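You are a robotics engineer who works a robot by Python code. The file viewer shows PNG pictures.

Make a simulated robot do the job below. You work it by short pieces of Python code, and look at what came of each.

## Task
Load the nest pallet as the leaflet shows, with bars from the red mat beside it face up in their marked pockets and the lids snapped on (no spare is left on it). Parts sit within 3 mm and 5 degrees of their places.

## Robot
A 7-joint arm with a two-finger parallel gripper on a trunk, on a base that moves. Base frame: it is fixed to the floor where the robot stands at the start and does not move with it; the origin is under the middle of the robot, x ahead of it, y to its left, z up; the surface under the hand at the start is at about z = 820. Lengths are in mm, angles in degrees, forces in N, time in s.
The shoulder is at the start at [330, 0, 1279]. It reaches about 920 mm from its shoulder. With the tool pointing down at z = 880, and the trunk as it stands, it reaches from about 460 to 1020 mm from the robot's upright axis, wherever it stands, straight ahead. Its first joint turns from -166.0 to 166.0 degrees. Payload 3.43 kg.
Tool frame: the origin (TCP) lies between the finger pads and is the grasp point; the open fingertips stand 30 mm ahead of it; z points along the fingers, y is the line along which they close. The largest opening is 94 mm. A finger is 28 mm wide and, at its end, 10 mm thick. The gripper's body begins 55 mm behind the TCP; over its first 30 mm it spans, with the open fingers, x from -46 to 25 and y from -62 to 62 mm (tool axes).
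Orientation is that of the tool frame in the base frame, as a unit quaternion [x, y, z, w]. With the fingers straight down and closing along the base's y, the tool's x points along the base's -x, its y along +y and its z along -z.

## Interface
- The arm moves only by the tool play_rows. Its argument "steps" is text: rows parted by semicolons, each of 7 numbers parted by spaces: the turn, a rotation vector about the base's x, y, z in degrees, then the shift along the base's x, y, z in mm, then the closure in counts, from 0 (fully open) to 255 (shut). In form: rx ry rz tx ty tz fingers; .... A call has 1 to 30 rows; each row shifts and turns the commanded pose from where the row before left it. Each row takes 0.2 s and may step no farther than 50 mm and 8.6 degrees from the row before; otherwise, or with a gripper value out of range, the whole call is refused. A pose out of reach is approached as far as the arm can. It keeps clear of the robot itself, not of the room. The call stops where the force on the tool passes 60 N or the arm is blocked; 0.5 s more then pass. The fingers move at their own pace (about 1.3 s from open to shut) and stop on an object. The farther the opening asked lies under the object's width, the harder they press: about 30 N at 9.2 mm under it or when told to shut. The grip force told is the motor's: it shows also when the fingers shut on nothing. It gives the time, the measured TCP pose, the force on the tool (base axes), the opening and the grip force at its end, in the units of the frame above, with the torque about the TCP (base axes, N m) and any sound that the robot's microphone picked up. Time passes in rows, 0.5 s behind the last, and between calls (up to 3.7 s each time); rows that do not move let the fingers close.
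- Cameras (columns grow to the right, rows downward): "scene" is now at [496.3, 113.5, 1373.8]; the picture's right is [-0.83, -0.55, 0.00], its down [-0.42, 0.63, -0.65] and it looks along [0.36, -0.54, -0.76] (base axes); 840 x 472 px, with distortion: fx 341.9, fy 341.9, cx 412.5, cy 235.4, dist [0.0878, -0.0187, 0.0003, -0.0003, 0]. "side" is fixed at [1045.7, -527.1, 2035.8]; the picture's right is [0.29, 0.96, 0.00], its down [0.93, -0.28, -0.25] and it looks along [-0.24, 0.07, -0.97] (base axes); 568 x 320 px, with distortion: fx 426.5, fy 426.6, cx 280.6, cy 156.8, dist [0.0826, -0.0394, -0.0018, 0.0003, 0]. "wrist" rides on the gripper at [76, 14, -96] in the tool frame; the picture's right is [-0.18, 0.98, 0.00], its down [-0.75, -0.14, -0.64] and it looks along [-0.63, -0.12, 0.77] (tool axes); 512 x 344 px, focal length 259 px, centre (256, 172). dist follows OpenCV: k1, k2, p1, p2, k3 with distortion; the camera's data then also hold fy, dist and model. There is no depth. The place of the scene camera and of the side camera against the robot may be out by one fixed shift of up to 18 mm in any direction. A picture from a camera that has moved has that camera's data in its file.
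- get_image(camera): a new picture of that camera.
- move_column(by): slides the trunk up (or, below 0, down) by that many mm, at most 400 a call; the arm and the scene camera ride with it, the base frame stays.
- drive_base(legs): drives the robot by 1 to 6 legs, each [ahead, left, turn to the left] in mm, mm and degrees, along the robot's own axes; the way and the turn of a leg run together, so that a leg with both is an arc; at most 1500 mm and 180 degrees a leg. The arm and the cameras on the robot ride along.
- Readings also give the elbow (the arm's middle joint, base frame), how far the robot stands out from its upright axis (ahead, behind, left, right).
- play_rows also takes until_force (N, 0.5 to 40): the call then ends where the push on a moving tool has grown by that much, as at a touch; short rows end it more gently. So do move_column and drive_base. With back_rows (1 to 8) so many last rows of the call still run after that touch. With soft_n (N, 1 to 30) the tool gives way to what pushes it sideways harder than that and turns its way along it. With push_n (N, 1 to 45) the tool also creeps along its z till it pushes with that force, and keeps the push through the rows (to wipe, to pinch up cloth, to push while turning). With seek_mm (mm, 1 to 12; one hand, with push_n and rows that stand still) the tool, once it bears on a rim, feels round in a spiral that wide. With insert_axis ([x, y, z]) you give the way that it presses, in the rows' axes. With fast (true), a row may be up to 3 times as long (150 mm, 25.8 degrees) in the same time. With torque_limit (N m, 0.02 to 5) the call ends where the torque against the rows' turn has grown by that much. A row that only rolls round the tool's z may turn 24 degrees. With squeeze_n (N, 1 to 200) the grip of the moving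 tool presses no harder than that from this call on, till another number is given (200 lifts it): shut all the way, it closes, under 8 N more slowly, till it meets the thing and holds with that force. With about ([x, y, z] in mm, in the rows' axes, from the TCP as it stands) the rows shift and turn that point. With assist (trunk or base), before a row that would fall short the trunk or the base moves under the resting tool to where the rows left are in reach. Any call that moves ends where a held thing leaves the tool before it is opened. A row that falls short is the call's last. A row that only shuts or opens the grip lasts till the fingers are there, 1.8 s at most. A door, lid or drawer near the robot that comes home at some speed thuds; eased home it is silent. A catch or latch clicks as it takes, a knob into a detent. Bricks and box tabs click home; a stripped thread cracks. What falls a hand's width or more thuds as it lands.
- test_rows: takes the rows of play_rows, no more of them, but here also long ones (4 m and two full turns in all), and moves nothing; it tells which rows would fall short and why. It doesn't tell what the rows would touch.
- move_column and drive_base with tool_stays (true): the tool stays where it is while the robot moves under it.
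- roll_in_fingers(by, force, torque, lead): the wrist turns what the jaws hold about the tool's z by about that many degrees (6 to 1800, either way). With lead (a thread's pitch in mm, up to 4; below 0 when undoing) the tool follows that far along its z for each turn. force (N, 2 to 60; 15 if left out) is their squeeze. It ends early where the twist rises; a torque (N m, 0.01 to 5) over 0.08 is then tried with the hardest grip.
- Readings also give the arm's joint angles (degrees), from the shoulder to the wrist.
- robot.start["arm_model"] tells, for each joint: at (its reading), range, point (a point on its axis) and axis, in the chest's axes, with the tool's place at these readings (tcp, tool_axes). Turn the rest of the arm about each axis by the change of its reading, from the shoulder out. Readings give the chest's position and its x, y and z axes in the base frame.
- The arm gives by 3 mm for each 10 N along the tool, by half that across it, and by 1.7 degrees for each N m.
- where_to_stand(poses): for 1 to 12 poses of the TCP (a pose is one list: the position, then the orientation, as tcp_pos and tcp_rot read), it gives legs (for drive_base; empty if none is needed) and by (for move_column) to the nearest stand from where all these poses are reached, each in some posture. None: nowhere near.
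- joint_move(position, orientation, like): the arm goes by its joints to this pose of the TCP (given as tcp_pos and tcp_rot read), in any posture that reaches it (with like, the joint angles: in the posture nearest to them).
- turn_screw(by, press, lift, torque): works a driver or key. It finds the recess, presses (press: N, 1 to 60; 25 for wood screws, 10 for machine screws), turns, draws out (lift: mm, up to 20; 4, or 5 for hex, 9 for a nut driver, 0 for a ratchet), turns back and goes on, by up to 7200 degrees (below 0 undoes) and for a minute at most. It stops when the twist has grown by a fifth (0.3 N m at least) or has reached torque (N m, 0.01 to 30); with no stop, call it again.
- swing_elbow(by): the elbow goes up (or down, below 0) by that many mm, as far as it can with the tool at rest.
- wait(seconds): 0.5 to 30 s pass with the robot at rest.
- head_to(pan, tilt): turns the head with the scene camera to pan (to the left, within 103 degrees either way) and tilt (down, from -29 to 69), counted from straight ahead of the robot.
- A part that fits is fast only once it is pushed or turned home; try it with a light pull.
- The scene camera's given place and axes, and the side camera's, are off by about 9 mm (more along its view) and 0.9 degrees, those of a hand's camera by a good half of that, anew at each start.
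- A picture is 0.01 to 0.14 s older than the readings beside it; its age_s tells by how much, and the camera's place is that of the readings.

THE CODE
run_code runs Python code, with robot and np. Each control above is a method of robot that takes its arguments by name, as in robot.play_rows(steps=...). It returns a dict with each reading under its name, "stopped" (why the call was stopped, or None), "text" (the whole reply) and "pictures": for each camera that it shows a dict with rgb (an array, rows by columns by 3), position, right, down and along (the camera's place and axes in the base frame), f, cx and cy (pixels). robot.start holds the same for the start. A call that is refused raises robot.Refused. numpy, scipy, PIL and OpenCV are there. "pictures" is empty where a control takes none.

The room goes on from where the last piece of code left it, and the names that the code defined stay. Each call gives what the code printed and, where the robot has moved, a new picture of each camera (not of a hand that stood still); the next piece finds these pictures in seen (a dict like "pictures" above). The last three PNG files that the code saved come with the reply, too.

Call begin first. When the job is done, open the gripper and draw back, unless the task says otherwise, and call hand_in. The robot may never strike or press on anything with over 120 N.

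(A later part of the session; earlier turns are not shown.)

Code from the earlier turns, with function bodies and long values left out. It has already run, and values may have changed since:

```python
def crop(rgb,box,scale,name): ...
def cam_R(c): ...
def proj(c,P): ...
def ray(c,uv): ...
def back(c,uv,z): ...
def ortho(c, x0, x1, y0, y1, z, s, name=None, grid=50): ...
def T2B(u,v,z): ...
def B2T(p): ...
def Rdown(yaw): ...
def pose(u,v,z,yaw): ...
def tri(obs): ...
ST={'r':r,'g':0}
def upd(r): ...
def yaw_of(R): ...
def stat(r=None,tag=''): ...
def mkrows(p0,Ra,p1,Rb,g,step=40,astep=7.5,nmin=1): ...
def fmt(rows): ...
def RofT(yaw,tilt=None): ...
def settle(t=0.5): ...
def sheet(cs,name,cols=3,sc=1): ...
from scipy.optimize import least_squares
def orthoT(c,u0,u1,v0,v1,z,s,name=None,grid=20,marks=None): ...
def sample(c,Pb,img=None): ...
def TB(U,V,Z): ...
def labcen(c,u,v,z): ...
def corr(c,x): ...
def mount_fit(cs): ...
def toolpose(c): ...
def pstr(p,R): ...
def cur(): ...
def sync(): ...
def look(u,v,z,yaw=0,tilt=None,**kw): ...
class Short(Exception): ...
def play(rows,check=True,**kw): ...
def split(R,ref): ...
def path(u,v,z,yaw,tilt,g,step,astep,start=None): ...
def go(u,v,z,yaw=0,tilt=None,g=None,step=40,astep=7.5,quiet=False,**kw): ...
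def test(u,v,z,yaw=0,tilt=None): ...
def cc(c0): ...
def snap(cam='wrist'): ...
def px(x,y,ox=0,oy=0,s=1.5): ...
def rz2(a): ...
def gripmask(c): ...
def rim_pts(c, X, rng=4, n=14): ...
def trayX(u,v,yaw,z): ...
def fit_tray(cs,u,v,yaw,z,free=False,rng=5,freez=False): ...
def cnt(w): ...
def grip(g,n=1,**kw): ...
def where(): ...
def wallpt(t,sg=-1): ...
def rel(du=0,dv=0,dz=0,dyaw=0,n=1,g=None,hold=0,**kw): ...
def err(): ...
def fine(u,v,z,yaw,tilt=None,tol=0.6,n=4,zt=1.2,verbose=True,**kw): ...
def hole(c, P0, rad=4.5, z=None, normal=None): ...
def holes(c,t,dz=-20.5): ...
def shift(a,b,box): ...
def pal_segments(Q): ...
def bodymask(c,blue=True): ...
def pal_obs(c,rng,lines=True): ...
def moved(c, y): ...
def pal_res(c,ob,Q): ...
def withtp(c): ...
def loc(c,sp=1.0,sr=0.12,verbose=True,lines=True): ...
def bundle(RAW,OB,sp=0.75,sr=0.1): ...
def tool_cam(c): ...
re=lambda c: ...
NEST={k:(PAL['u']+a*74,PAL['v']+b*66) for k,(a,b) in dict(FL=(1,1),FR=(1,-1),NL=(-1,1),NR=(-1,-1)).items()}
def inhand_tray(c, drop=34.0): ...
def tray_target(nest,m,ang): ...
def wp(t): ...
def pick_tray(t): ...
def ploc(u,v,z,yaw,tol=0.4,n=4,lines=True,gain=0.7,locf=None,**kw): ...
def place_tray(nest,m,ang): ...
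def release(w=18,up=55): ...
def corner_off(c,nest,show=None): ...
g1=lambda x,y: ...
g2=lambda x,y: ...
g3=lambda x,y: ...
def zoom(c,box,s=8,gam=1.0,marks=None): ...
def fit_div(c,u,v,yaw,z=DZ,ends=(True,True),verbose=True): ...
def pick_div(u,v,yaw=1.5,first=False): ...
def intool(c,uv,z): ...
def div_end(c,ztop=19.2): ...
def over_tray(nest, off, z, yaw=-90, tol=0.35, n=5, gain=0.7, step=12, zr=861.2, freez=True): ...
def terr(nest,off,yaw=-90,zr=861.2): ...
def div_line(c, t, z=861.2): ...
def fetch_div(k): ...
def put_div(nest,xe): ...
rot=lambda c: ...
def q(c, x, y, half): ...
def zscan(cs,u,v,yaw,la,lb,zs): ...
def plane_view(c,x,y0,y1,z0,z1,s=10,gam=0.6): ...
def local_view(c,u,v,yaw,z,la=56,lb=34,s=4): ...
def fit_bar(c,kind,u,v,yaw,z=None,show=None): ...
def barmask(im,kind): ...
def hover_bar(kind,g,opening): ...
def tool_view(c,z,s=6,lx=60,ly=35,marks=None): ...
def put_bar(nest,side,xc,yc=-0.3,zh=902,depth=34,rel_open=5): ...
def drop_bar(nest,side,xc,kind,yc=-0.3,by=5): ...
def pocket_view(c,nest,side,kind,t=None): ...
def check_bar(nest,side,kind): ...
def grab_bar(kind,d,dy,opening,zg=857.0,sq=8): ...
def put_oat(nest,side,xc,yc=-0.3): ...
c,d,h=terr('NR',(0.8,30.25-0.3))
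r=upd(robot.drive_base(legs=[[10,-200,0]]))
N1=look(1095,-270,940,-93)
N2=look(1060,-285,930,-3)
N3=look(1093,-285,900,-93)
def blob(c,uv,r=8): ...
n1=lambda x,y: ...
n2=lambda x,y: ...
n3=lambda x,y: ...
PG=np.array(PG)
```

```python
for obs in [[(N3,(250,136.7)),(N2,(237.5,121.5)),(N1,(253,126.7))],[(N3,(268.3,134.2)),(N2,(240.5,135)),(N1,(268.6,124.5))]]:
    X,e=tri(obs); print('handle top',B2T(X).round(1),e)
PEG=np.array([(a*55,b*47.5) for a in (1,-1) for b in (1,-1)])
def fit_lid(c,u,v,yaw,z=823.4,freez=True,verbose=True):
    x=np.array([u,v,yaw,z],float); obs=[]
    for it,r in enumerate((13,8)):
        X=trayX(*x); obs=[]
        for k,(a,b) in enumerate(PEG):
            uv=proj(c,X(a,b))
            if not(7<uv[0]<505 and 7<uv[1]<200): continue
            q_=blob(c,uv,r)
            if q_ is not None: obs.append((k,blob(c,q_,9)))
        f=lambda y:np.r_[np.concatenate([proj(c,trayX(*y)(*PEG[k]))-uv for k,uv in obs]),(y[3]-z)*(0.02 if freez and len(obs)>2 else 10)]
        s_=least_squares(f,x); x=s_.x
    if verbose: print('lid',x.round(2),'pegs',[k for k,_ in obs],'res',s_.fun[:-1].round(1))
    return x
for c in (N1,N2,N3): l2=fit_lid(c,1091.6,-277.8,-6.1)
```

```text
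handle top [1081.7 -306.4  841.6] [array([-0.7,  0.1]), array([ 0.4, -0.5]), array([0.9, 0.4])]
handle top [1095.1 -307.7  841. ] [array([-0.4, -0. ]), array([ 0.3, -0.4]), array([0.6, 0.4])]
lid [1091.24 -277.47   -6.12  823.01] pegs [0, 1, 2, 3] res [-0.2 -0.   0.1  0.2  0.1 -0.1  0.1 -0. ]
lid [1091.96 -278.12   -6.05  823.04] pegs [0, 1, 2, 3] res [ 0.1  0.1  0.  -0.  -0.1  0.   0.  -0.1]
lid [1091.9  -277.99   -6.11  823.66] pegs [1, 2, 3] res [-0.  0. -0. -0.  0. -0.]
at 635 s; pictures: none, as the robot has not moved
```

```python
def inhand_lid(c,z0=34.0):
    tc=tool_cam(re(c)); obs=[]
    def X(y,k): 
        q=rz2(y[2])@[PEG[k][1],PEG[k][0]]; return np.array([y[0]+q[0],y[1]+q[1],y[3]])
    x=np.array([0,0,0,z0],float)
    for k in range(4):
        uv=proj(tc,X(x,k)); q_=blob(c,uv,11)
        if q_ is not None: obs.append((k,blob(c,q_,10)))
    s_=least_squares(lambda y:np.r_[np.concatenate([proj(tc,X(y,k))-uv for k,uv in obs]),(y[3]-z0)*0.02],x)
    print('lid in hand',s_.x.round(2),[k for k,_ in obs],s_.fun[:-1].round(1)); return s_.x
def pick_lid(l,hover=True):
    u,v,yaw=l[:3]
    go(u,v,935,yaw-90,g=cnt(30),quiet=True,squeeze_n=200); go(u,v,885,yaw-90,step=20,quiet=True); settle(); print(ST['r']['joint angles'],ST['r']['elbow'])
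    c=snap(); x=fit_lid(c,u,v,yaw); p,R=toolpose(c); assert np.hypot(x[0]-u,x[1]-v)<8
    d=x[:2]-B2T(p)[:2]; dy=x[2]-90-split(R,yaw-90)[0]; print('rel',d.round(2),round(dy,2))
    rel(d[0],d[1],0,dy)
    r=rel(dz=-20,n=3,until_force=4); assert not r['stopped']
    r=rel(dz=-14,n=10,until_force=3); stat(); assert r['stopped'] and abs(r['tcp_pos'][2]-857.3)<3
    rel(dz=1.2,hold=1); c1=snap(); inhand_lid(c1)
    grip(255); settle(); stat(); assert 8<ST['r']['gripper_width']<14
    rel(dz=10,n=3); rel(dz=60,n=3); settle(); stat(); c=snap()
    return c,inhand_lid(c)
c,lh=pick_lid(l2)
```

```text
[45.7, 88.7, -119.4, 77.9, -84.8, 61.1, -52.5] [613.2, -749.6, 1247.5]
lid [1092.39 -277.56   -6.15  823.4 ] pegs [1, 2] res [ 0.2  0.2 -0.2 -0.1]
rel [0.24 0.43] 0.04
 t 641.1 T [1091.4 -277.   857.2] yaw -96.1 zax [ 0.    -0.003 -1.   ] F [-0.6 -0.3  1. ] M [ 0.02 -0.01  0.  ] w 30.0 gf 0.1 stop stopped in row 9: the force on the tool changed by as much as was asked; the commanded pose now lies on the row's line, as far along as the tool got {}
lid in hand [ 0.32  0.46 -0.1  34.49] [0, 1, 2] [-0.1  0.1  0.3  0.  -0.  -0.1]
 t 643.2 T [1092.  -278.4  858.2] yaw -96.1 zax [ 0.    -0.003 -1.   ] F [-0.5  0.3  0.2] M [ 0.01 -0.01  0.01] w 13.3 gf 30.2 stop None {}
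 t 645.7 T [1092.7 -278.2  929.1] yaw -96.1 zax [-0.003 -0.    -1.   ] F [-0.4  0.4  0. ] M [ 0.02 -0.03 -0.01] w 13.3 gf 29.9 stop None {}
lid in hand [ 0.4  -0.68  0.16 34.34] [0, 1, 2, 3] [-0.1  0.1 -0.7  0.5 -0.6 -0.7  1.7  0.2]
at 646 s; pictures: scene, wrist, side
```

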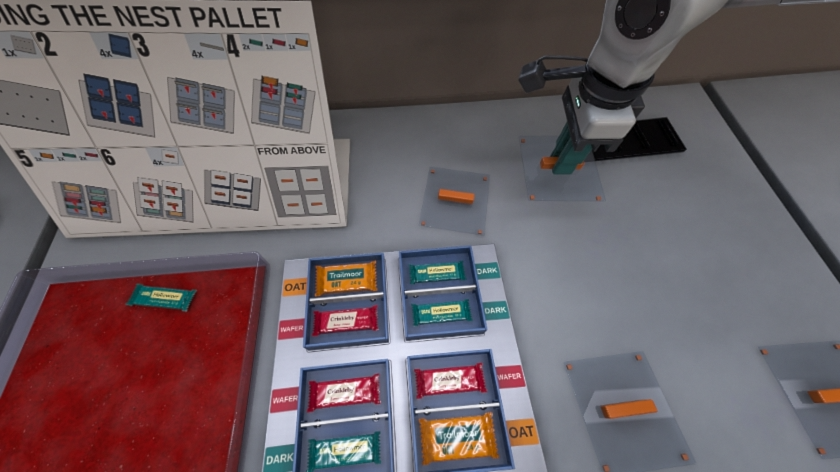

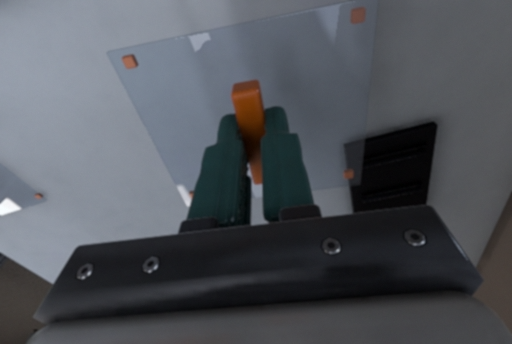

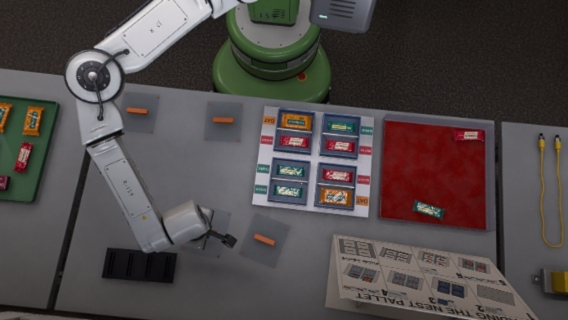

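```python
def inhand_lid(c,z0=34.3):
    tc=tool_cam(re(c)); obs=[]
    def X(y,k): 
        q=rz2(y[2])@[PEG[k][1],PEG[k][0]]; return np.array([y[0]+q[0],y[1]+q[1],y[3]])
    x=np.array([0,0,0,z0],float)
    for k in range(3):
        uv=proj(tc,X(x,k)); q_=blob(c,uv,11)
        if q_ is not None: obs.append((k,blob(c,q_,10)))
    s_=least_squares(lambda y:np.r_[np.concatenate([proj(tc,X(y,k))-uv for k,uv in obs]),(y[3]-z0)*0.02],x)
    print('lid in hand',s_.x.round(2),[k for k,_ in obs],s_.fun[:-1].round(1)); return s_.x
lh=inhand_lid(c)
go(960,-100,930,-90,quiet=True,step=30); go(*NEST['FL'],925,-90,step=30); print(ST['r']['joint angles'],ST['r']['elbow'])
c,d=over_tray('FL',lh[:2],903,yaw=-90+lh[2],tol=0.45)
crop(c['rgb'],(80,0,420,230),4,'a.png')
```

```text
lid in hand [ 0.23 -0.42 -0.08 34.53] [0, 1, 2] [-0.  -0.1 -0.1  0.2  0.1  0. ]
 t 649.4 T [924.1  58.4 924.6] yaw -90.1 zax [ 0.001  0.002 -1.   ] F [ 0.6 -0.2 -1.8] M [0.04 0.02 0.02] w 13.3 gf 30.4 stop None {}
[10.3, 90.8, -114.1, 98.9, -93.1, 66.0, -0.7] [775.7, -592.8, 1267.6]
tray [ 9.2468e+02  5.5600e+01 -1.7000e-01  8.6188e+02  6.0500e+01  5.3000e+01] n [[13, 12, 9, 4]] rms 0.46
  err [-0.67 -2.08  1.53] dyaw -0.20 tilt [ 0.02 -0.06  0.  ]
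tray [ 9.2340e+02  5.5420e+01 -8.0000e-02  8.6055e+02  6.0500e+01  5.3000e+01] n [[14, 12, 8, 4]] rms 0.56
  err [-0.79 -0.11  0.04] dyaw -0.14 tilt [-0.01  0.01  0.  ]
tray [ 9.2332e+02  5.5390e+01 -5.0000e-02  8.6060e+02  6.0500e+01  5.3000e+01] n [[14, 12, 8, 4]] rms 0.58
  err [-0.78 -0.1   0.08] dyaw -0.11 tilt [-0.01  0.01  0.  ]
tray [ 9.2387e+02  5.6210e+01 -7.0000e-02  8.6243e+02  6.0500e+01  5.3000e+01] n [[14, 11, 8, 4]] rms 0.49
  err [ 0.09 -0.23 -0.46] dyaw -0.22 tilt [ 0.06 -0.07  0.  ]
at 653 s; pictures: scene, wrist, side, a.png
```

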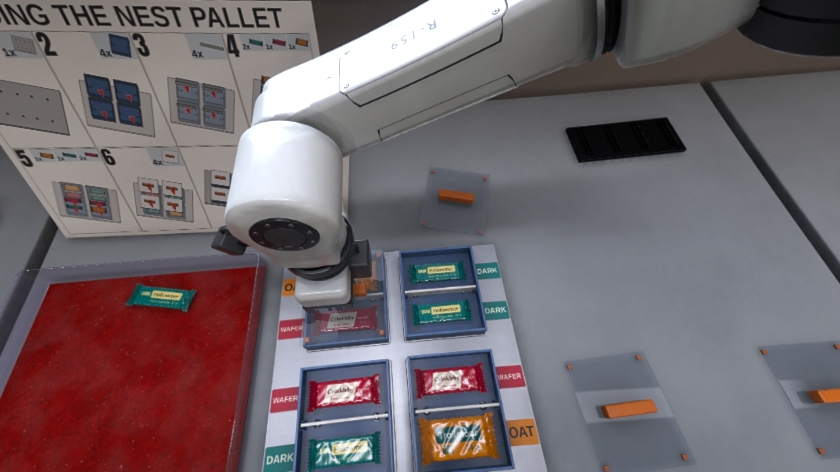

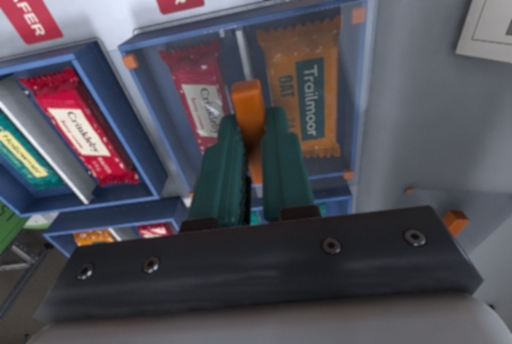

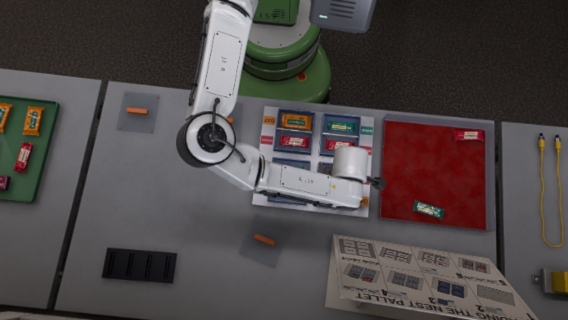

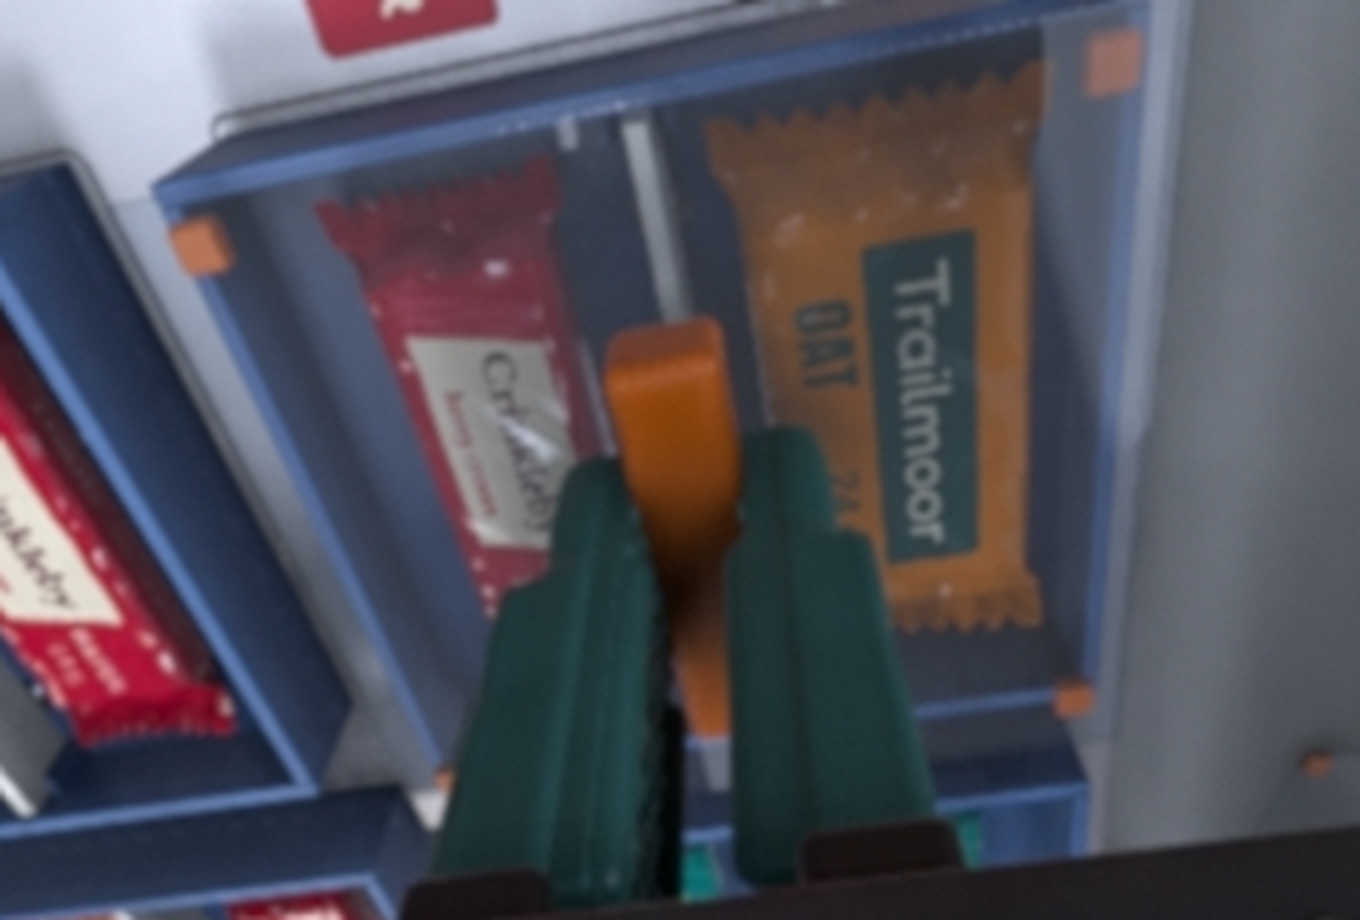

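```python
fit_tray([c],*NEST['NL'],0,861.2,freez=True); print(pstr(*toolpose(c)))
r=rel(0,0,-12,dyaw=-0.15,n=10,until_force=3); print(r['text']); c,d,h=terr('FL',lh[:2]); inhand_lid(c)
crop(c['rgb'],(80,0,420,230),4,'a.png')
```

```text
tray [7.7553e+02 5.6790e+01 9.0000e-02 8.6158e+02 6.0500e+01 5.3000e+01] n [[14, 0, 4, 11]] rms 0.08
T [924.2   56.21 904.69] yaw -89.93 zax [ 0.0011  0.0011 -1.    ]
time_s: 655.9
tcp_pos: [871.7, -310.4, 895.2]
tcp_rot: [0.836, 0.549, 0.0, 0.0]
wrist_force: [-0.5, 0.4, 1.4]
wrist_torque: [-0.07, 0.05, 0.06]
gripper_width: 13.3
grasp_force: 29.8
joint angles: [9.8, 88.1, -116.3, 97.0, -95.5, 64.2, -0.5]
elbow: [781.0, -590.8, 1247.1]
joints allow a turn about the tool's z of: [200.0, -170.0]
trunk travel left (down, up): [-470.0, 140.0]
robot x, y, heading: [144.6, -292.6, -22.6]
stands out: [798.0, 450.0, 369.0, 338.0]
chest position: [447.9, -418.4, 1275.2]
chest axes: [[0.9222, -0.3868, -0.0002], [0.3868, 0.9222, 0.0], [0.0002, 0.0, 1.0]]
head pan, tilt: [-4.9, 62.1]
heard: snap
stopped in row 10: the force on the tool changed by as much as was asked; the commanded pose now lies on the row's line, as far along as the tool got
tray [ 9.2340e+02  5.4940e+01 -1.7000e-01  8.6137e+02  6.0500e+01  5.3000e+01] n [[14, 13, 9, 4]] rms 0.13
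  err [ 0.16 -0.12] z 894.56
lid in hand [ 9.000e-02 -4.500e-01  1.000e-02  3.429e+01] [0, 1, 2] [-0.2  0.   0.2  0.2  0.  -0.2]
at 656 s; pictures: scene, wrist, side, a.png
```

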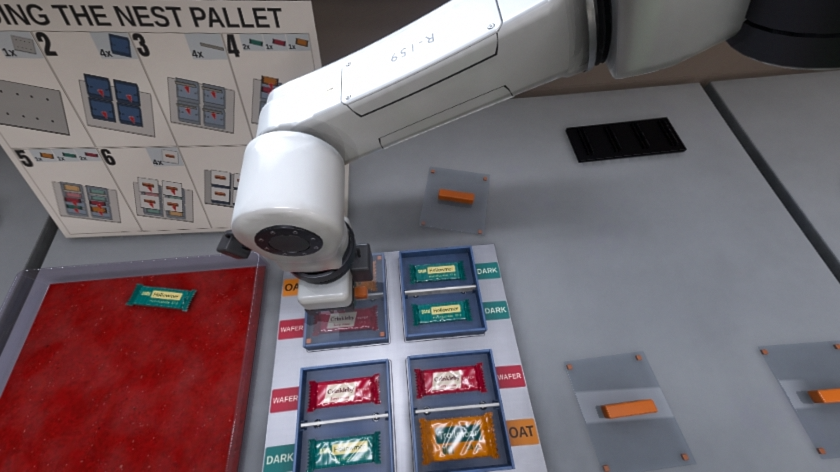

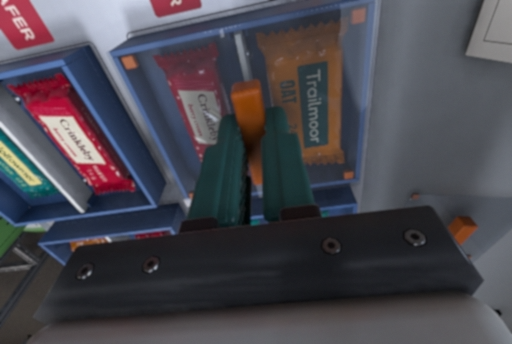

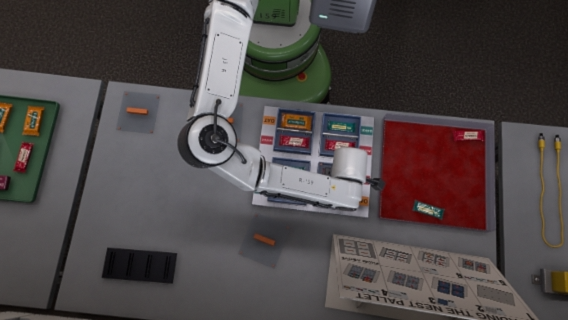

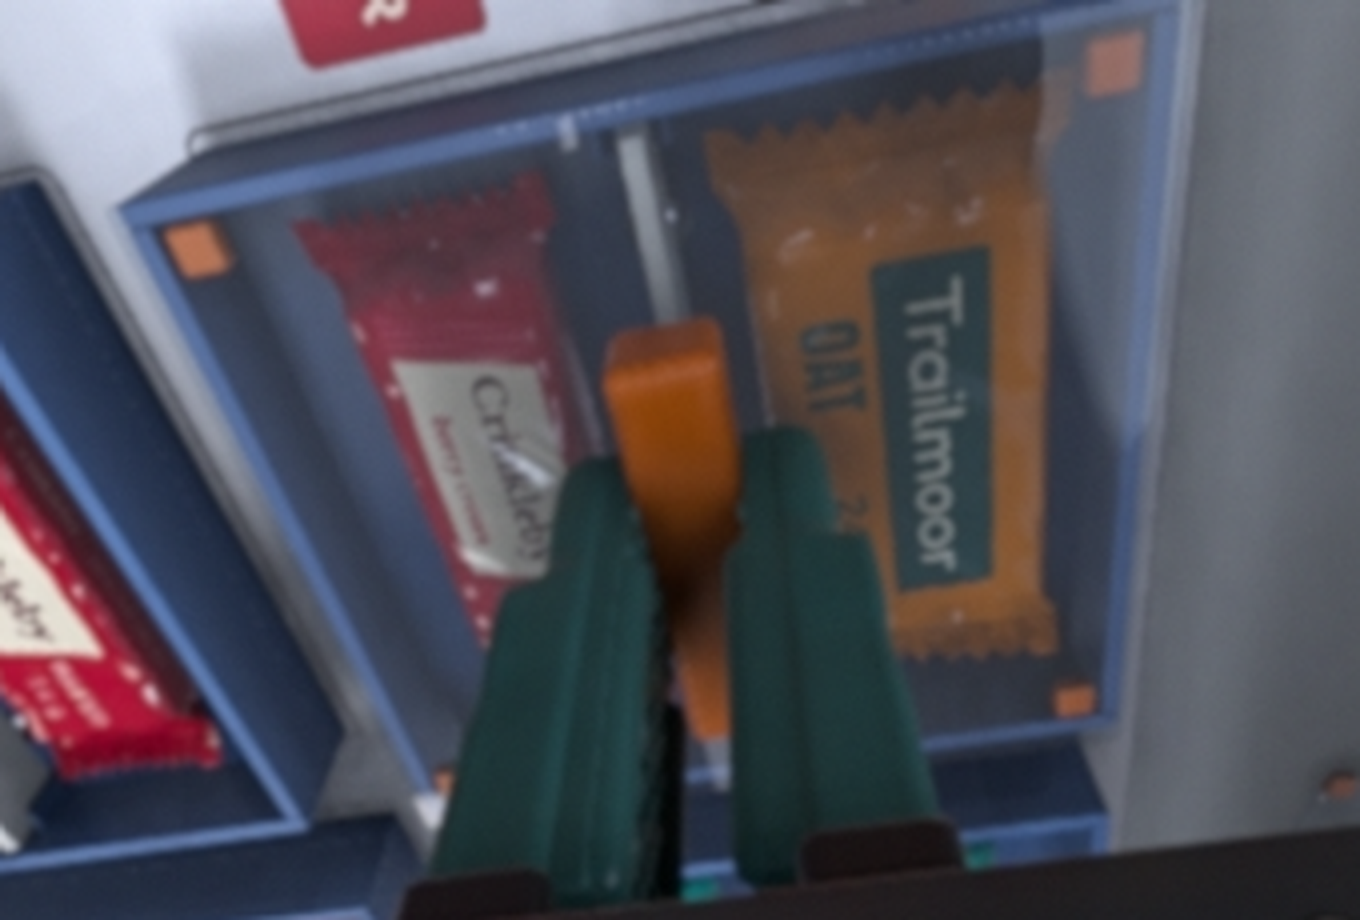

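```python
def press_check(nest,lh):
    r=rel(dz=-5,n=4,hold=3); stat(); print('  mean',B2T(r['mean force']).round(2)); c,d,h=terr(nest,lh[:2])
    r=rel(dz=5+2.8,n=6,hold=1); stat(); r=settle(1.5); print('  pull mean',B2T(r['mean force']).round(2),r.get('heard'))
    c2=snap(); print(pstr(*toolpose(c2))); t=fit_tray([c2],*NEST[nest],0,861.2,freez=True); print('  tcp over rim',toolpose(c2)[0][2]-t[3],'was',h-861.2)
    r=rel(dz=-6,n=6,hold=2); stat(); print('  mean',B2T(r['mean force']).round(2))
    r=rel(dz=3.2,n=2,hold=2); stat(); print('  mean',B2T(r['mean force']).round(2))
    return c,c2
ca,cb=press_check('FL',lh)
sheet([zoom(q_,(90,0,400,210),2) for q_ in (ca,cb)],'a.png',cols=2)
```

```text
t 657.4 T [923.7  54.9 895.2] yaw -90.4 zax [ 0.  0. -1.] F [-1.4 -1.9 11.3] M [-0.09  0.01  0.03] w 13.3 gf 30.5 stop None {}
  mean [-0.99 -2.09 11.66]
tray [ 9.2339e+02  5.4960e+01 -1.8000e-01  8.6140e+02  6.0500e+01  5.3000e+01] n [[14, 13, 9, 4]] rms 0.13
  err [ 0.15 -0.1 ] z 894.52
 t 659.1 T [923.8  55.9 897.5] yaw -90.4 zax [ 0.003  0.001 -1.   ] F [ 0.3 -0.1 -3.2] M [-0.01 -0.06  0.03] w 13.3 gf 30.0 stop None {}
  pull mean [ 1.04 -0.44 -2.56] None
T [924.32  56.32 896.67] yaw -90.38 zax [ 0.0031  0.001  -1.    ]
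tray [ 9.2423e+02  5.6530e+01 -7.0000e-02  8.6330e+02  6.0500e+01  5.3000e+01] n [[14, 13, 9, 4]] rms 0.15
  tcp over rim 33.37562296084673 was 33.31828425461822
 t 662.3 T [922.7  57.2 895.9] yaw -90.3 zax [ 0.  0. -1.] F [ 2.5 -1.3  5.8] M [-0.07  0.04  0.12] w 13.3 gf 29.4 stop None {}
  mean [ 2.9  -1.22  5.87]
 t 663.2 T [922.7  57.3 895.9] yaw -90.3 zax [ 0.  0. -1.] F [ 3.  -1.   0.4] M [-0.05  0.03  0.09] w 13.3 gf 29.6 stop None {}
  mean [ 2.77 -0.71  0.35]
at 663 s; pictures: scene, wrist, side, a.png
```

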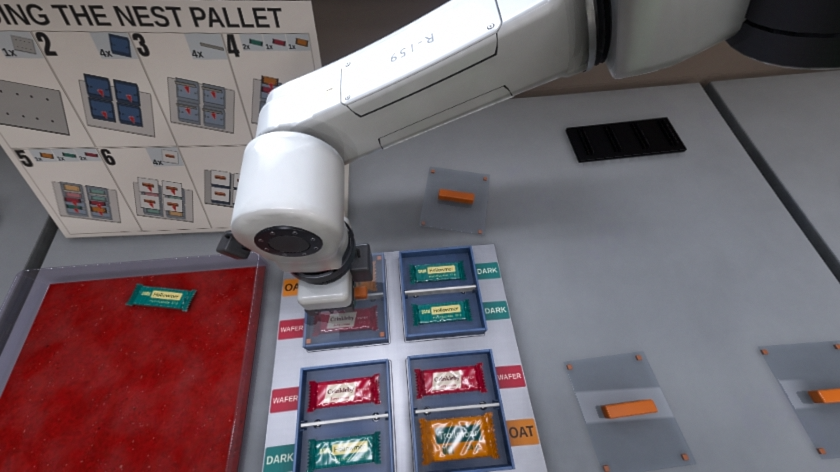

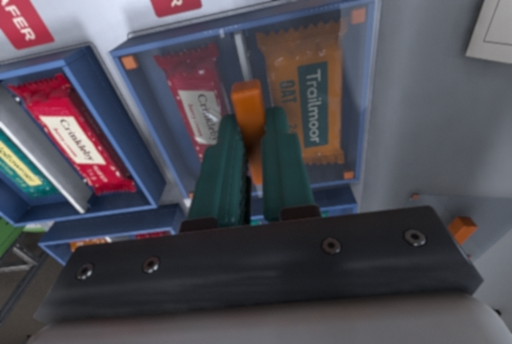

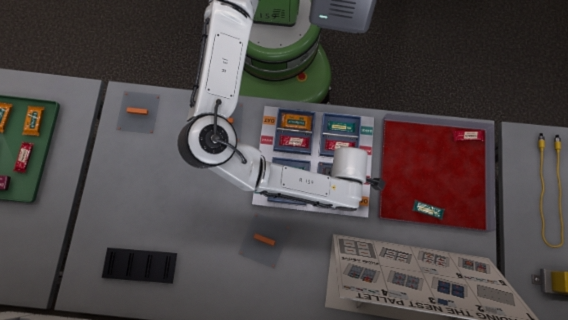

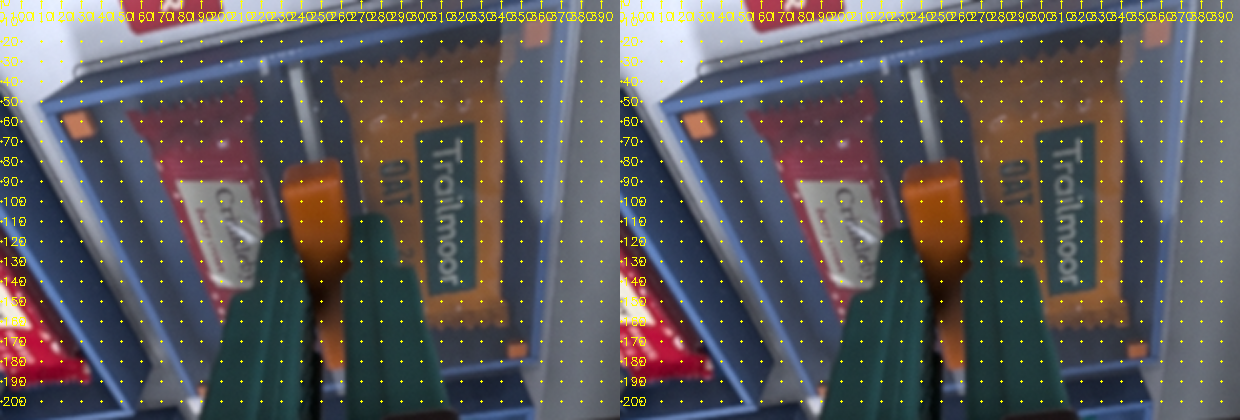

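```python
release(w=30)
c=look(1000,-60,950,-100); 
c=look(1098,-120,945,-106,g=cnt(60))
orthoT(c,1010,1190,-220,-40,823.4,4,'a.png');
```

```text
t 665.9 T [922.1  56.8 948.8] yaw -90.3 zax [ 0.002 -0.001 -1.   ] F [-0.1 -0.1  0.2] M [-0.    0.01 -0.02] w 29.9 gf 0.1 stop None {}
T [999.77 -60.48 948.64] yaw -100.18 zax [-0.      0.0089 -1.    ] | read [999.2 -58.5 949. ]
T [1099.13 -118.34  945.16] yaw -105.82 zax [ 0.0063  0.006  -1.    ] | read [1098.2 -119.3  945.7]
at 669 s; pictures: scene, wrist, side, a.png
```

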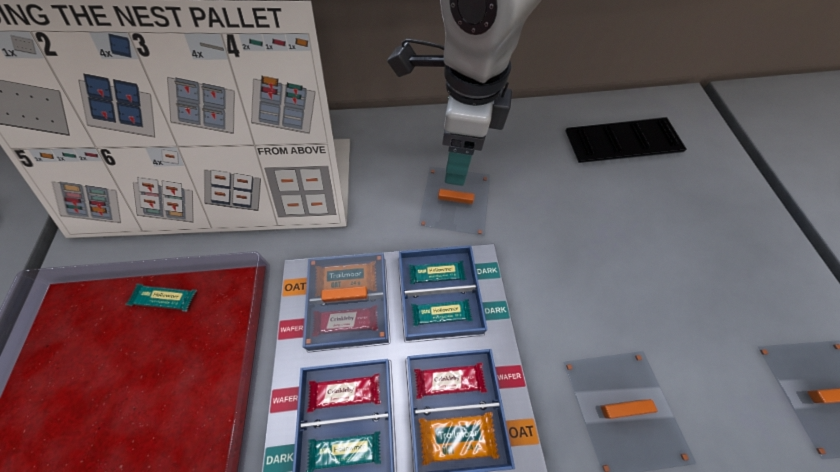

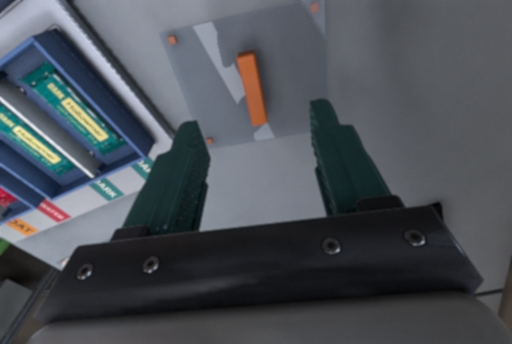

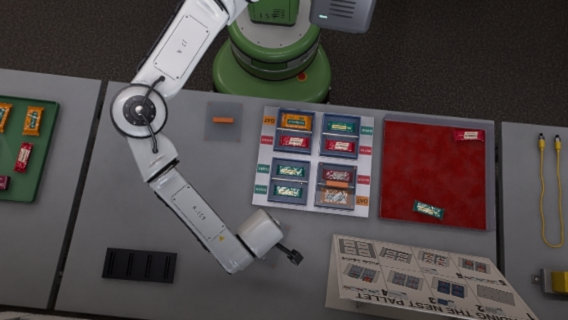

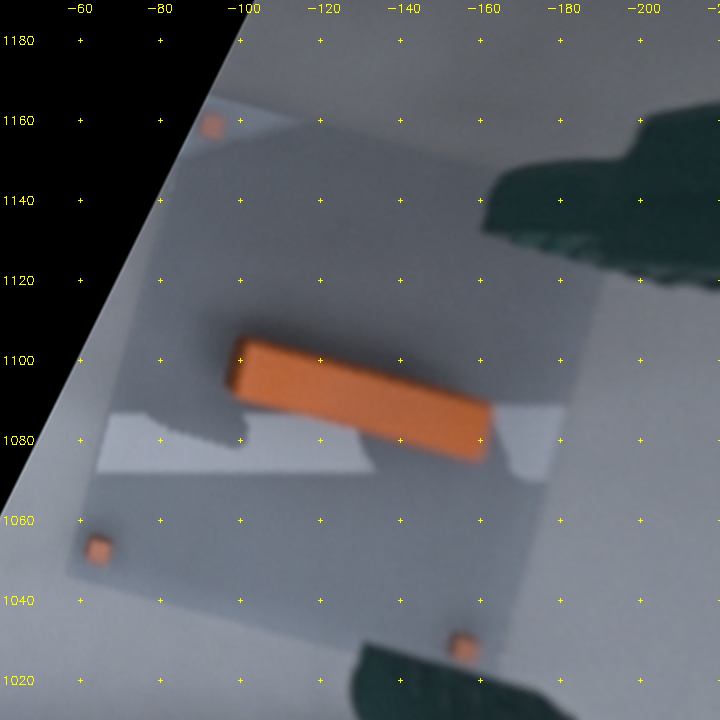

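```python
l1=fit_lid(c,1093.3,-124.5,-15)
c,lh=pick_lid(l1)
def hover_lid(nest,lh):
    go(*NEST[nest],925,-90,step=30); print(ST['r']['joint angles'],ST['r']['elbow'])
    c,d=over_tray(nest,lh[:2],903,yaw=-90+lh[2],tol=0.45); inhand_lid(c)
    return c,d
def seat_lid(nest,lh,d):
    r=rel(d[0]*.5,d[1]*.5,-13,n=10,until_force=4); stat(); c,d,h=terr(nest,lh[:2]); crop(c['rgb'],(80,0,420,230),3,'a.png'); return r,h
c,d=hover_lid('FR',lh)
if np.linalg.norm(d[:2])<0.8: r,h=seat_lid('FR',lh,d)
```

```text
lid [1093.09 -124.74  -15.03  822.89] pegs [0, 2, 3] res [-0.   0.  -0.  -0.1  0.1  0. ]
[29.3, 86.4, -116.6, 76.9, -87.3, 63.0, -27.1] [699.5, -689.2, 1235.1]
lid [1092.38 -126.08  -14.99  824.32] pegs [0, 1, 2] res [-0.2  0.   0.2  0.2  0.  -0.2]
rel [ 0.11 -3.33] -0.06
 t 675.7 T [1092.4 -127.3  856.8] yaw -104.9 zax [ 0.002  0.006 -1.   ] F [0.3 0.6 1.2] M [0.   0.04 0.01] w 30.4 gf 0.5 stop stopped in row 8: the force on the tool changed by as much as was asked; the commanded pose now lies on the row's line, as far along as the tool got {}
lid in hand [ 1.31 -1.14 -0.   35.08] [0, 1, 2] [ 0.1  0.2  0.  -0.3 -0.1  0. ]
 t 677.7 T [1093.  -126.6  859.7] yaw -104.9 zax [ 0.001  0.004 -1.   ] F [ 0.6  0.4 -0.4] M [ 0.01  0.02 -0.01] w 12.7 gf 30.9 stop None {}
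 t 680.4 T [1091.2 -127.4  925.9] yaw -104.9 zax [ 0.003  0.003 -1.   ] F [ 0.1 -0.3  0.3] M [-0.01  0.01  0.02] w 12.7 gf 30.0 stop None {}
lid in hand [ 1.35 -0.37  0.06 35.08] [0, 1, 2] [-0.1  0.1  0.2 -0.1 -0.1 -0.1]
 t 682.1 T [924.7 -75.3 924.1] yaw -90.2 zax [ 0.001  0.002 -1.   ] F [ 0.2 -0.  -0.9] M [ 0.01 -0.02 -0.01] w 12.7 gf 29.5 stop None {}
[30.2, 94.1, -117.7, 111.9, -96.9, 62.8, -7.2] [697.9, -695.8, 1287.9]
tray [ 9.2467e+02 -7.5750e+01 -1.2000e-01  8.6199e+02  6.0500e+01  5.3000e+01] n [[14, 11, 8, 1]] rms 0.44
  err [-0.2  -0.89  0.29] dyaw -0.09 tilt [-0.02 -0.08  0.  ]
tray [ 9.2461e+02 -7.5710e+01 -1.7000e-01  8.6205e+02  6.0500e+01  5.3000e+01] n [[14, 11, 8, 1]] rms 0.43
  err [-0.13 -0.9   0.35] dyaw -0.14 tilt [-0.02 -0.07  0.  ]
tray [ 9.2519e+02 -7.5240e+01 -1.5000e-01  8.6235e+02  6.0500e+01  5.3000e+01] n [[14, 9, 7, 2]] rms 0.43
  err [-0.09  0.19 -0.24] dyaw -0.15 tilt [-0.02 -0.16  0.  ]
lid in hand [ 1.210e+00 -3.700e-01  2.000e-02  3.561e+01] [0, 1, 2] [ 0.2  0.2 -0.1 -0.5 -0.2  0.1]
 t 687.4 T [923.8 -77.7 894. ] yaw -89.8 zax [ 0.001  0.004 -1.   ] F [-0.1  1.  -0.4] M [0.1  0.01 0.04] w 12.7 gf 30.3 stop stopped in row 8: the force on the tool changed by as much as was asked; the commanded pose now lies on the row's line, as far along as the tool got {'heard': 'snap'}
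tray [ 9.2550e+02 -7.6760e+01  5.0000e-02  8.6098e+02  6.0500e+01  5.3000e+01] n [[14, 12, 9, 3]] rms 0.12
  err [-0.04  0.06] z 895.30
at 687 s; pictures: scene, wrist, side, a.png
```

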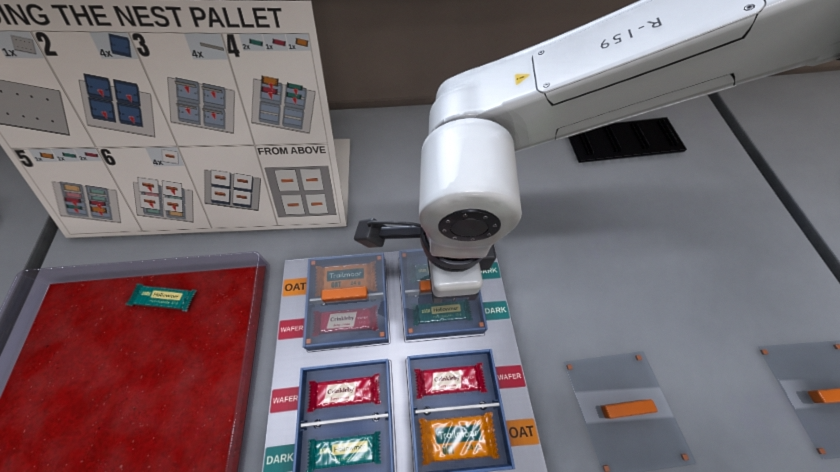

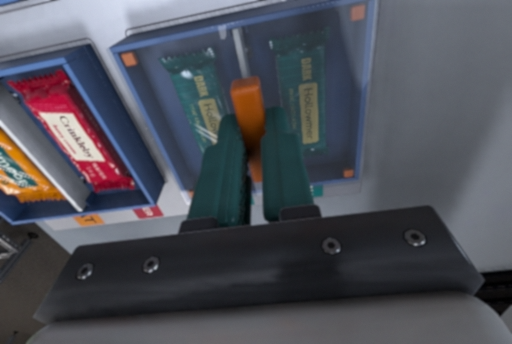

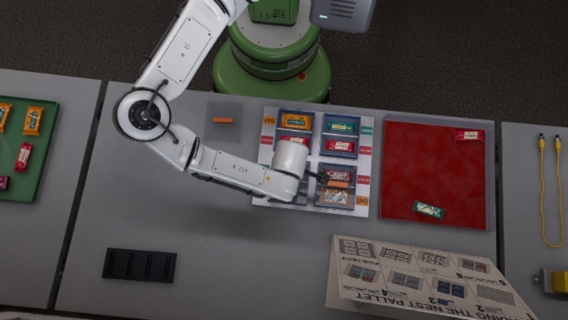

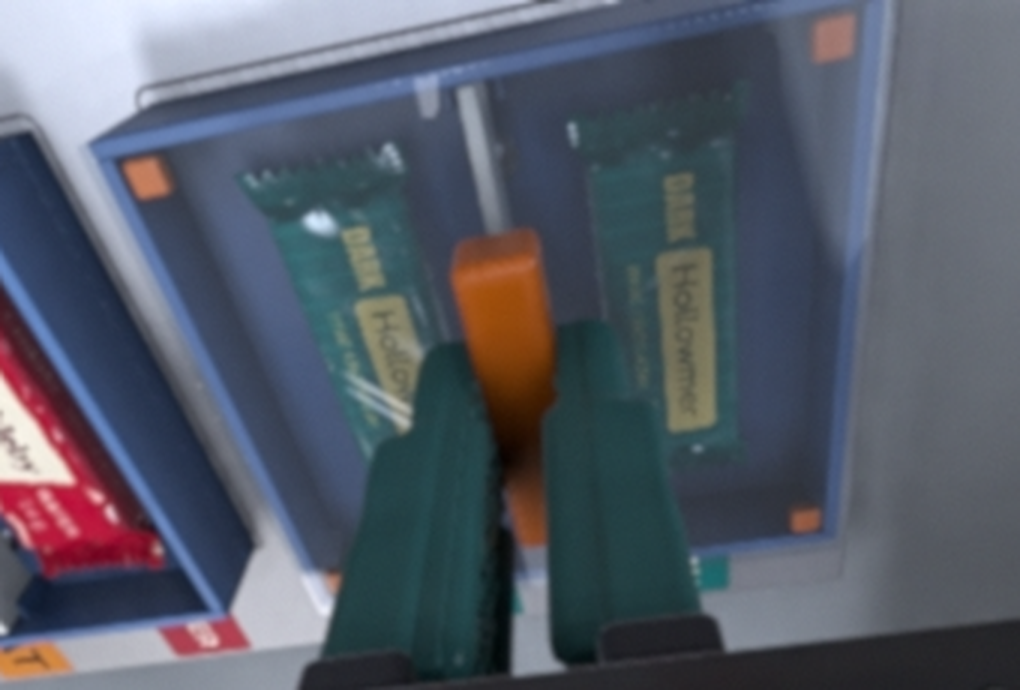

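```python
ca,cb=press_check('FR',lh)
release(w=30)
go(850,-200,950,-90,quiet=True)
c=look(762,-280,945,-87,g=cnt(60)); print(ST['r']['joint angles'],ST['r']['elbow'])
orthoT(c,680,860,-390,-210,823.4,4,'a.png');
```

```text
t 688.8 T [923.9 -77.7 893.9] yaw -89.8 zax [ 0.001  0.004 -1.   ] F [-4.3 -3.6 11.7] M [ 0.35 -0.01  0.02] w 12.7 gf 29.3 stop None {}
  mean [-4.06 -3.39 12.28]
tray [ 9.2547e+02 -7.6730e+01  1.0000e-02  8.6096e+02  6.0500e+01  5.3000e+01] n [[14, 13, 9, 3]] rms 0.18
  err [-0.1   0.09] z 895.30
 t 690.3 T [924.4 -77.7 898.4] yaw -89.8 zax [-0.003 -0.001 -1.   ] F [-0.3  2.3 -3.5] M [ 0.15  0.02 -0.01] w 12.7 gf 29.9 stop None {}
  pull mean [-0.76  2.53 -3.32] None
T [924.26 -78.31 897.69] yaw -89.97 zax [-1.4e-03  2.0e-04 -1.0e+00]
tray [ 9.2381e+02 -7.7040e+01 -1.1000e-01  8.6364e+02  6.0500e+01  5.3000e+01] n [[14, 13, 9, 3]] rms 0.21
  tcp over rim 34.05738380772516 was 34.0985664572479
 t 693.5 T [925.5 -77.1 894.9] yaw -89.8 zax [-0.001  0.006 -1.   ] F [-1.4  1.7  5.4] M [ 0.27  0.01 -0.06] w 12.7 gf 30.1 stop None {}
  mean [-1.02  1.11  6.13]
 t 694.4 T [925.6 -76.8 895.2] yaw -90.0 zax [-0.002  0.001 -1.   ] F [-3.1  0.7 -1.4] M [ 0.17  0.02 -0.01] w 12.7 gf 29.7 stop None {}
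  mean [-3.16  0.26 -0.82]
 t 697.2 T [926.3 -77.5 951.4] yaw -90.0 zax [-0.002  0.001 -1.   ] F [-0.1 -0.3 -0.1] M [-0.01 -0.    0.  ] w 29.7 gf 0.1 stop None {}
T [ 760.57 -282.2   944.13] yaw -87.44 zax [ 4.0e-04 -5.7e-03 -1.0e+00] | read [ 760.6 -281.5  943.2]
[70.8, 104.1, -128.6, 144.0, -114.6, 56.7, -16.6] [452.9, -785.1, 1342.5]
at 700 s; pictures: scene, wrist, side, a.png
```

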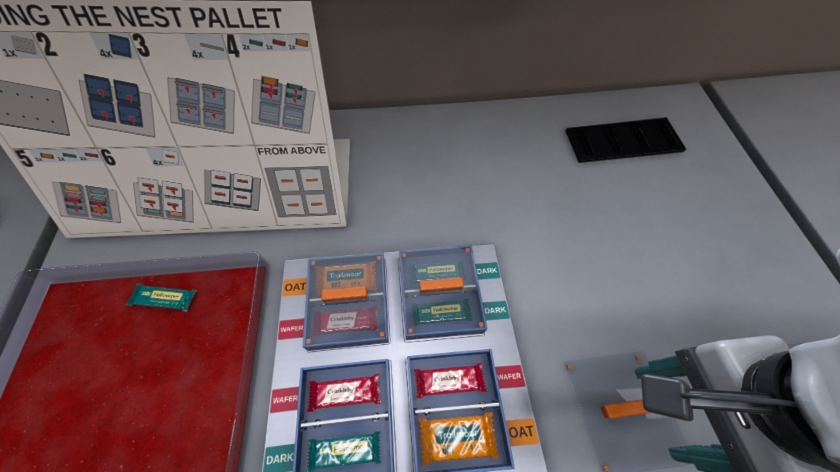

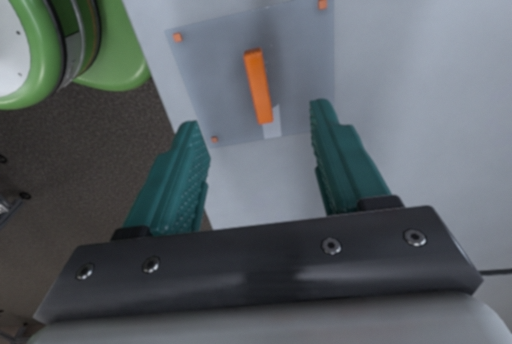

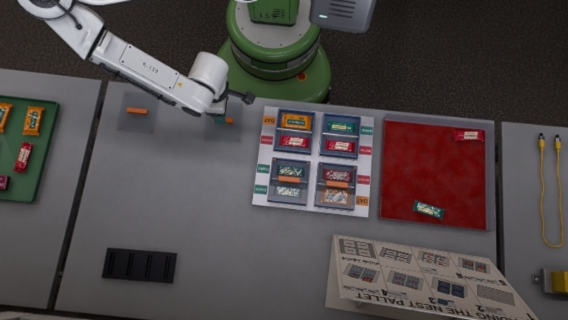

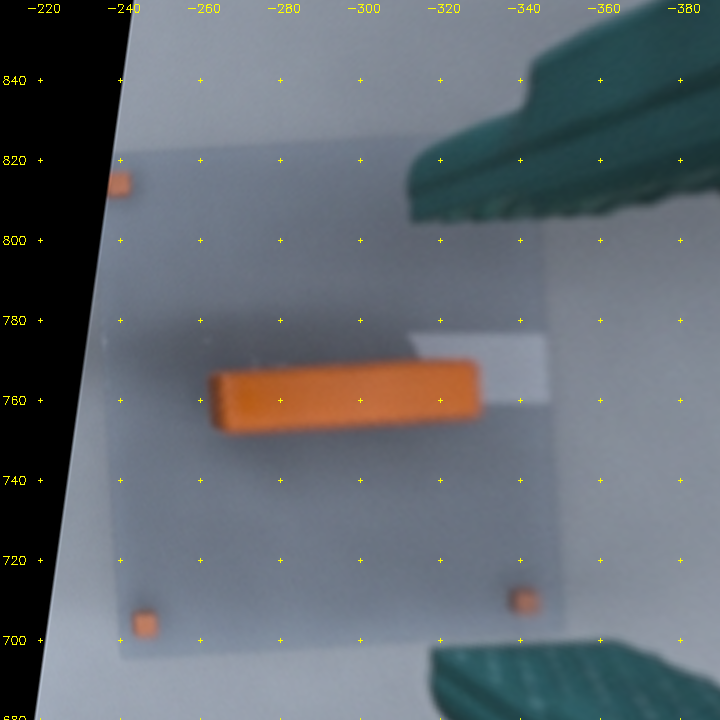

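```python
l3=fit_lid(c,761.7,-290.3,3.4)
c,lh=pick_lid(l3)
c,d=hover_lid('NL',lh)
if np.linalg.norm(d[:2])<0.8: r,h=seat_lid('NL',lh,d)
```

```text
lid [ 761.71 -290.35    3.46  823.4 ] pegs [2, 3] res [ 0.   0.1 -0.  -0.2]
[70.3, 96.3, -135.5, 138.1, -123.1, 56.5, -17.4] [451.0, -793.7, 1290.0]
lid [ 761.49 -290.32    3.51  823.4 ] pegs [1, 2] res [-0.4 -0.3  0.3  0.1]
rel [1.23 0.21] 0.41
 t 706.3 T [ 763.3 -290.8  857.6] yaw -86.4 zax [ 0.001 -0.003 -1.   ] F [-0.4  0.8  1.5] M [ 0.04 -0.01 -0.01] w 30.0 gf 0.2 stop stopped in row 8: the force on the tool changed by as much as was asked; the commanded pose now lies on the row's line, as far along as the tool got {}
lid in hand [ 0.52 -1.37  0.09 35.35] [0, 1, 2] [-0.2 -0.   0.2  0.3  0.1 -0.2]
 t 708.1 T [ 762.6 -289.7  860. ] yaw -86.4 zax [-0.    -0.004 -1.   ] F [0.4 0.6 0.2] M [-0.02  0.06 -0.02] w 13.0 gf 30.1 stop None {}
 t 710.5 T [ 761.8 -289.9  927.4] yaw -86.4 zax [-0.    -0.004 -1.   ] F [-0.1  0.3  0. ] M [0.02 0.04 0.05] w 13.0 gf 29.7 stop None {}
lid in hand [ 5.900e-01 -3.800e-01  2.000e-02  3.507e+01] [0, 1, 2] [-0.3 -0.2  0.2  0.5  0.2 -0.2]
 t 713.4 T [777.3  57.1 926.7] yaw -90.0 zax [-0.006  0.002 -1.   ] F [0.7 0.4 0. ] M [0.02 0.04 0.01] w 13.0 gf 30.0 stop None {}
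[9.8, 74.5, -103.8, 119.9, -110.1, 86.1, 22.9] [765.5, -578.9, 1166.5]
tray [ 7.7623e+02  5.6270e+01 -9.0000e-02  8.6101e+02  6.0500e+01  5.3000e+01] n [[13, 12, 8, 3]] rms 0.10
  err [-1.49  0.51 -1.93] dyaw 0.01 tilt [ 0.01  0.25 -0.  ]
tray [ 7.7604e+02  5.5250e+01 -6.0000e-02  8.6288e+02  6.0500e+01  5.3000e+01] n [[13, 12, 8, 4]] rms 0.18
  err [-0.55  0.26 -0.37] dyaw -0.05 tilt [-0.09  0.17  0.  ]
tray [ 7.7547e+02  5.7410e+01 -3.0000e-02  8.6185e+02  6.0500e+01  5.3000e+01] n [[14, 12, 8, 4]] rms 0.21
  err [0.24 0.15 0.15] dyaw -0.04 tilt [-0.03  0.25  0.  ]
lid in hand [ 0.43 -0.38  0.07 35.28] [0, 1, 2] [-0.   0.1  0.1 -0.  -0.  -0.1]
 t 718.9 T [776.8  55.  895.6] yaw -90.1 zax [-0.004 -0.002 -1.   ] F [ 0.4 -0.8 -0.8] M [-0.04 -0.07 -0.01] w 13.0 gf 30.7 stop stopped in row 8: the force on the tool changed by as much as was asked; the commanded pose now lies on the row's line, as far along as the tool got {'heard': 'snap'}
tray [ 7.7640e+02  5.6310e+01 -5.0000e-02  8.6182e+02  6.0500e+01  5.3000e+01] n [[14, 13, 9, 4]] rms 0.12
  err [-0.05 -0.2 ] z 895.43
at 719 s; pictures: scene, wrist, side, a.png
```

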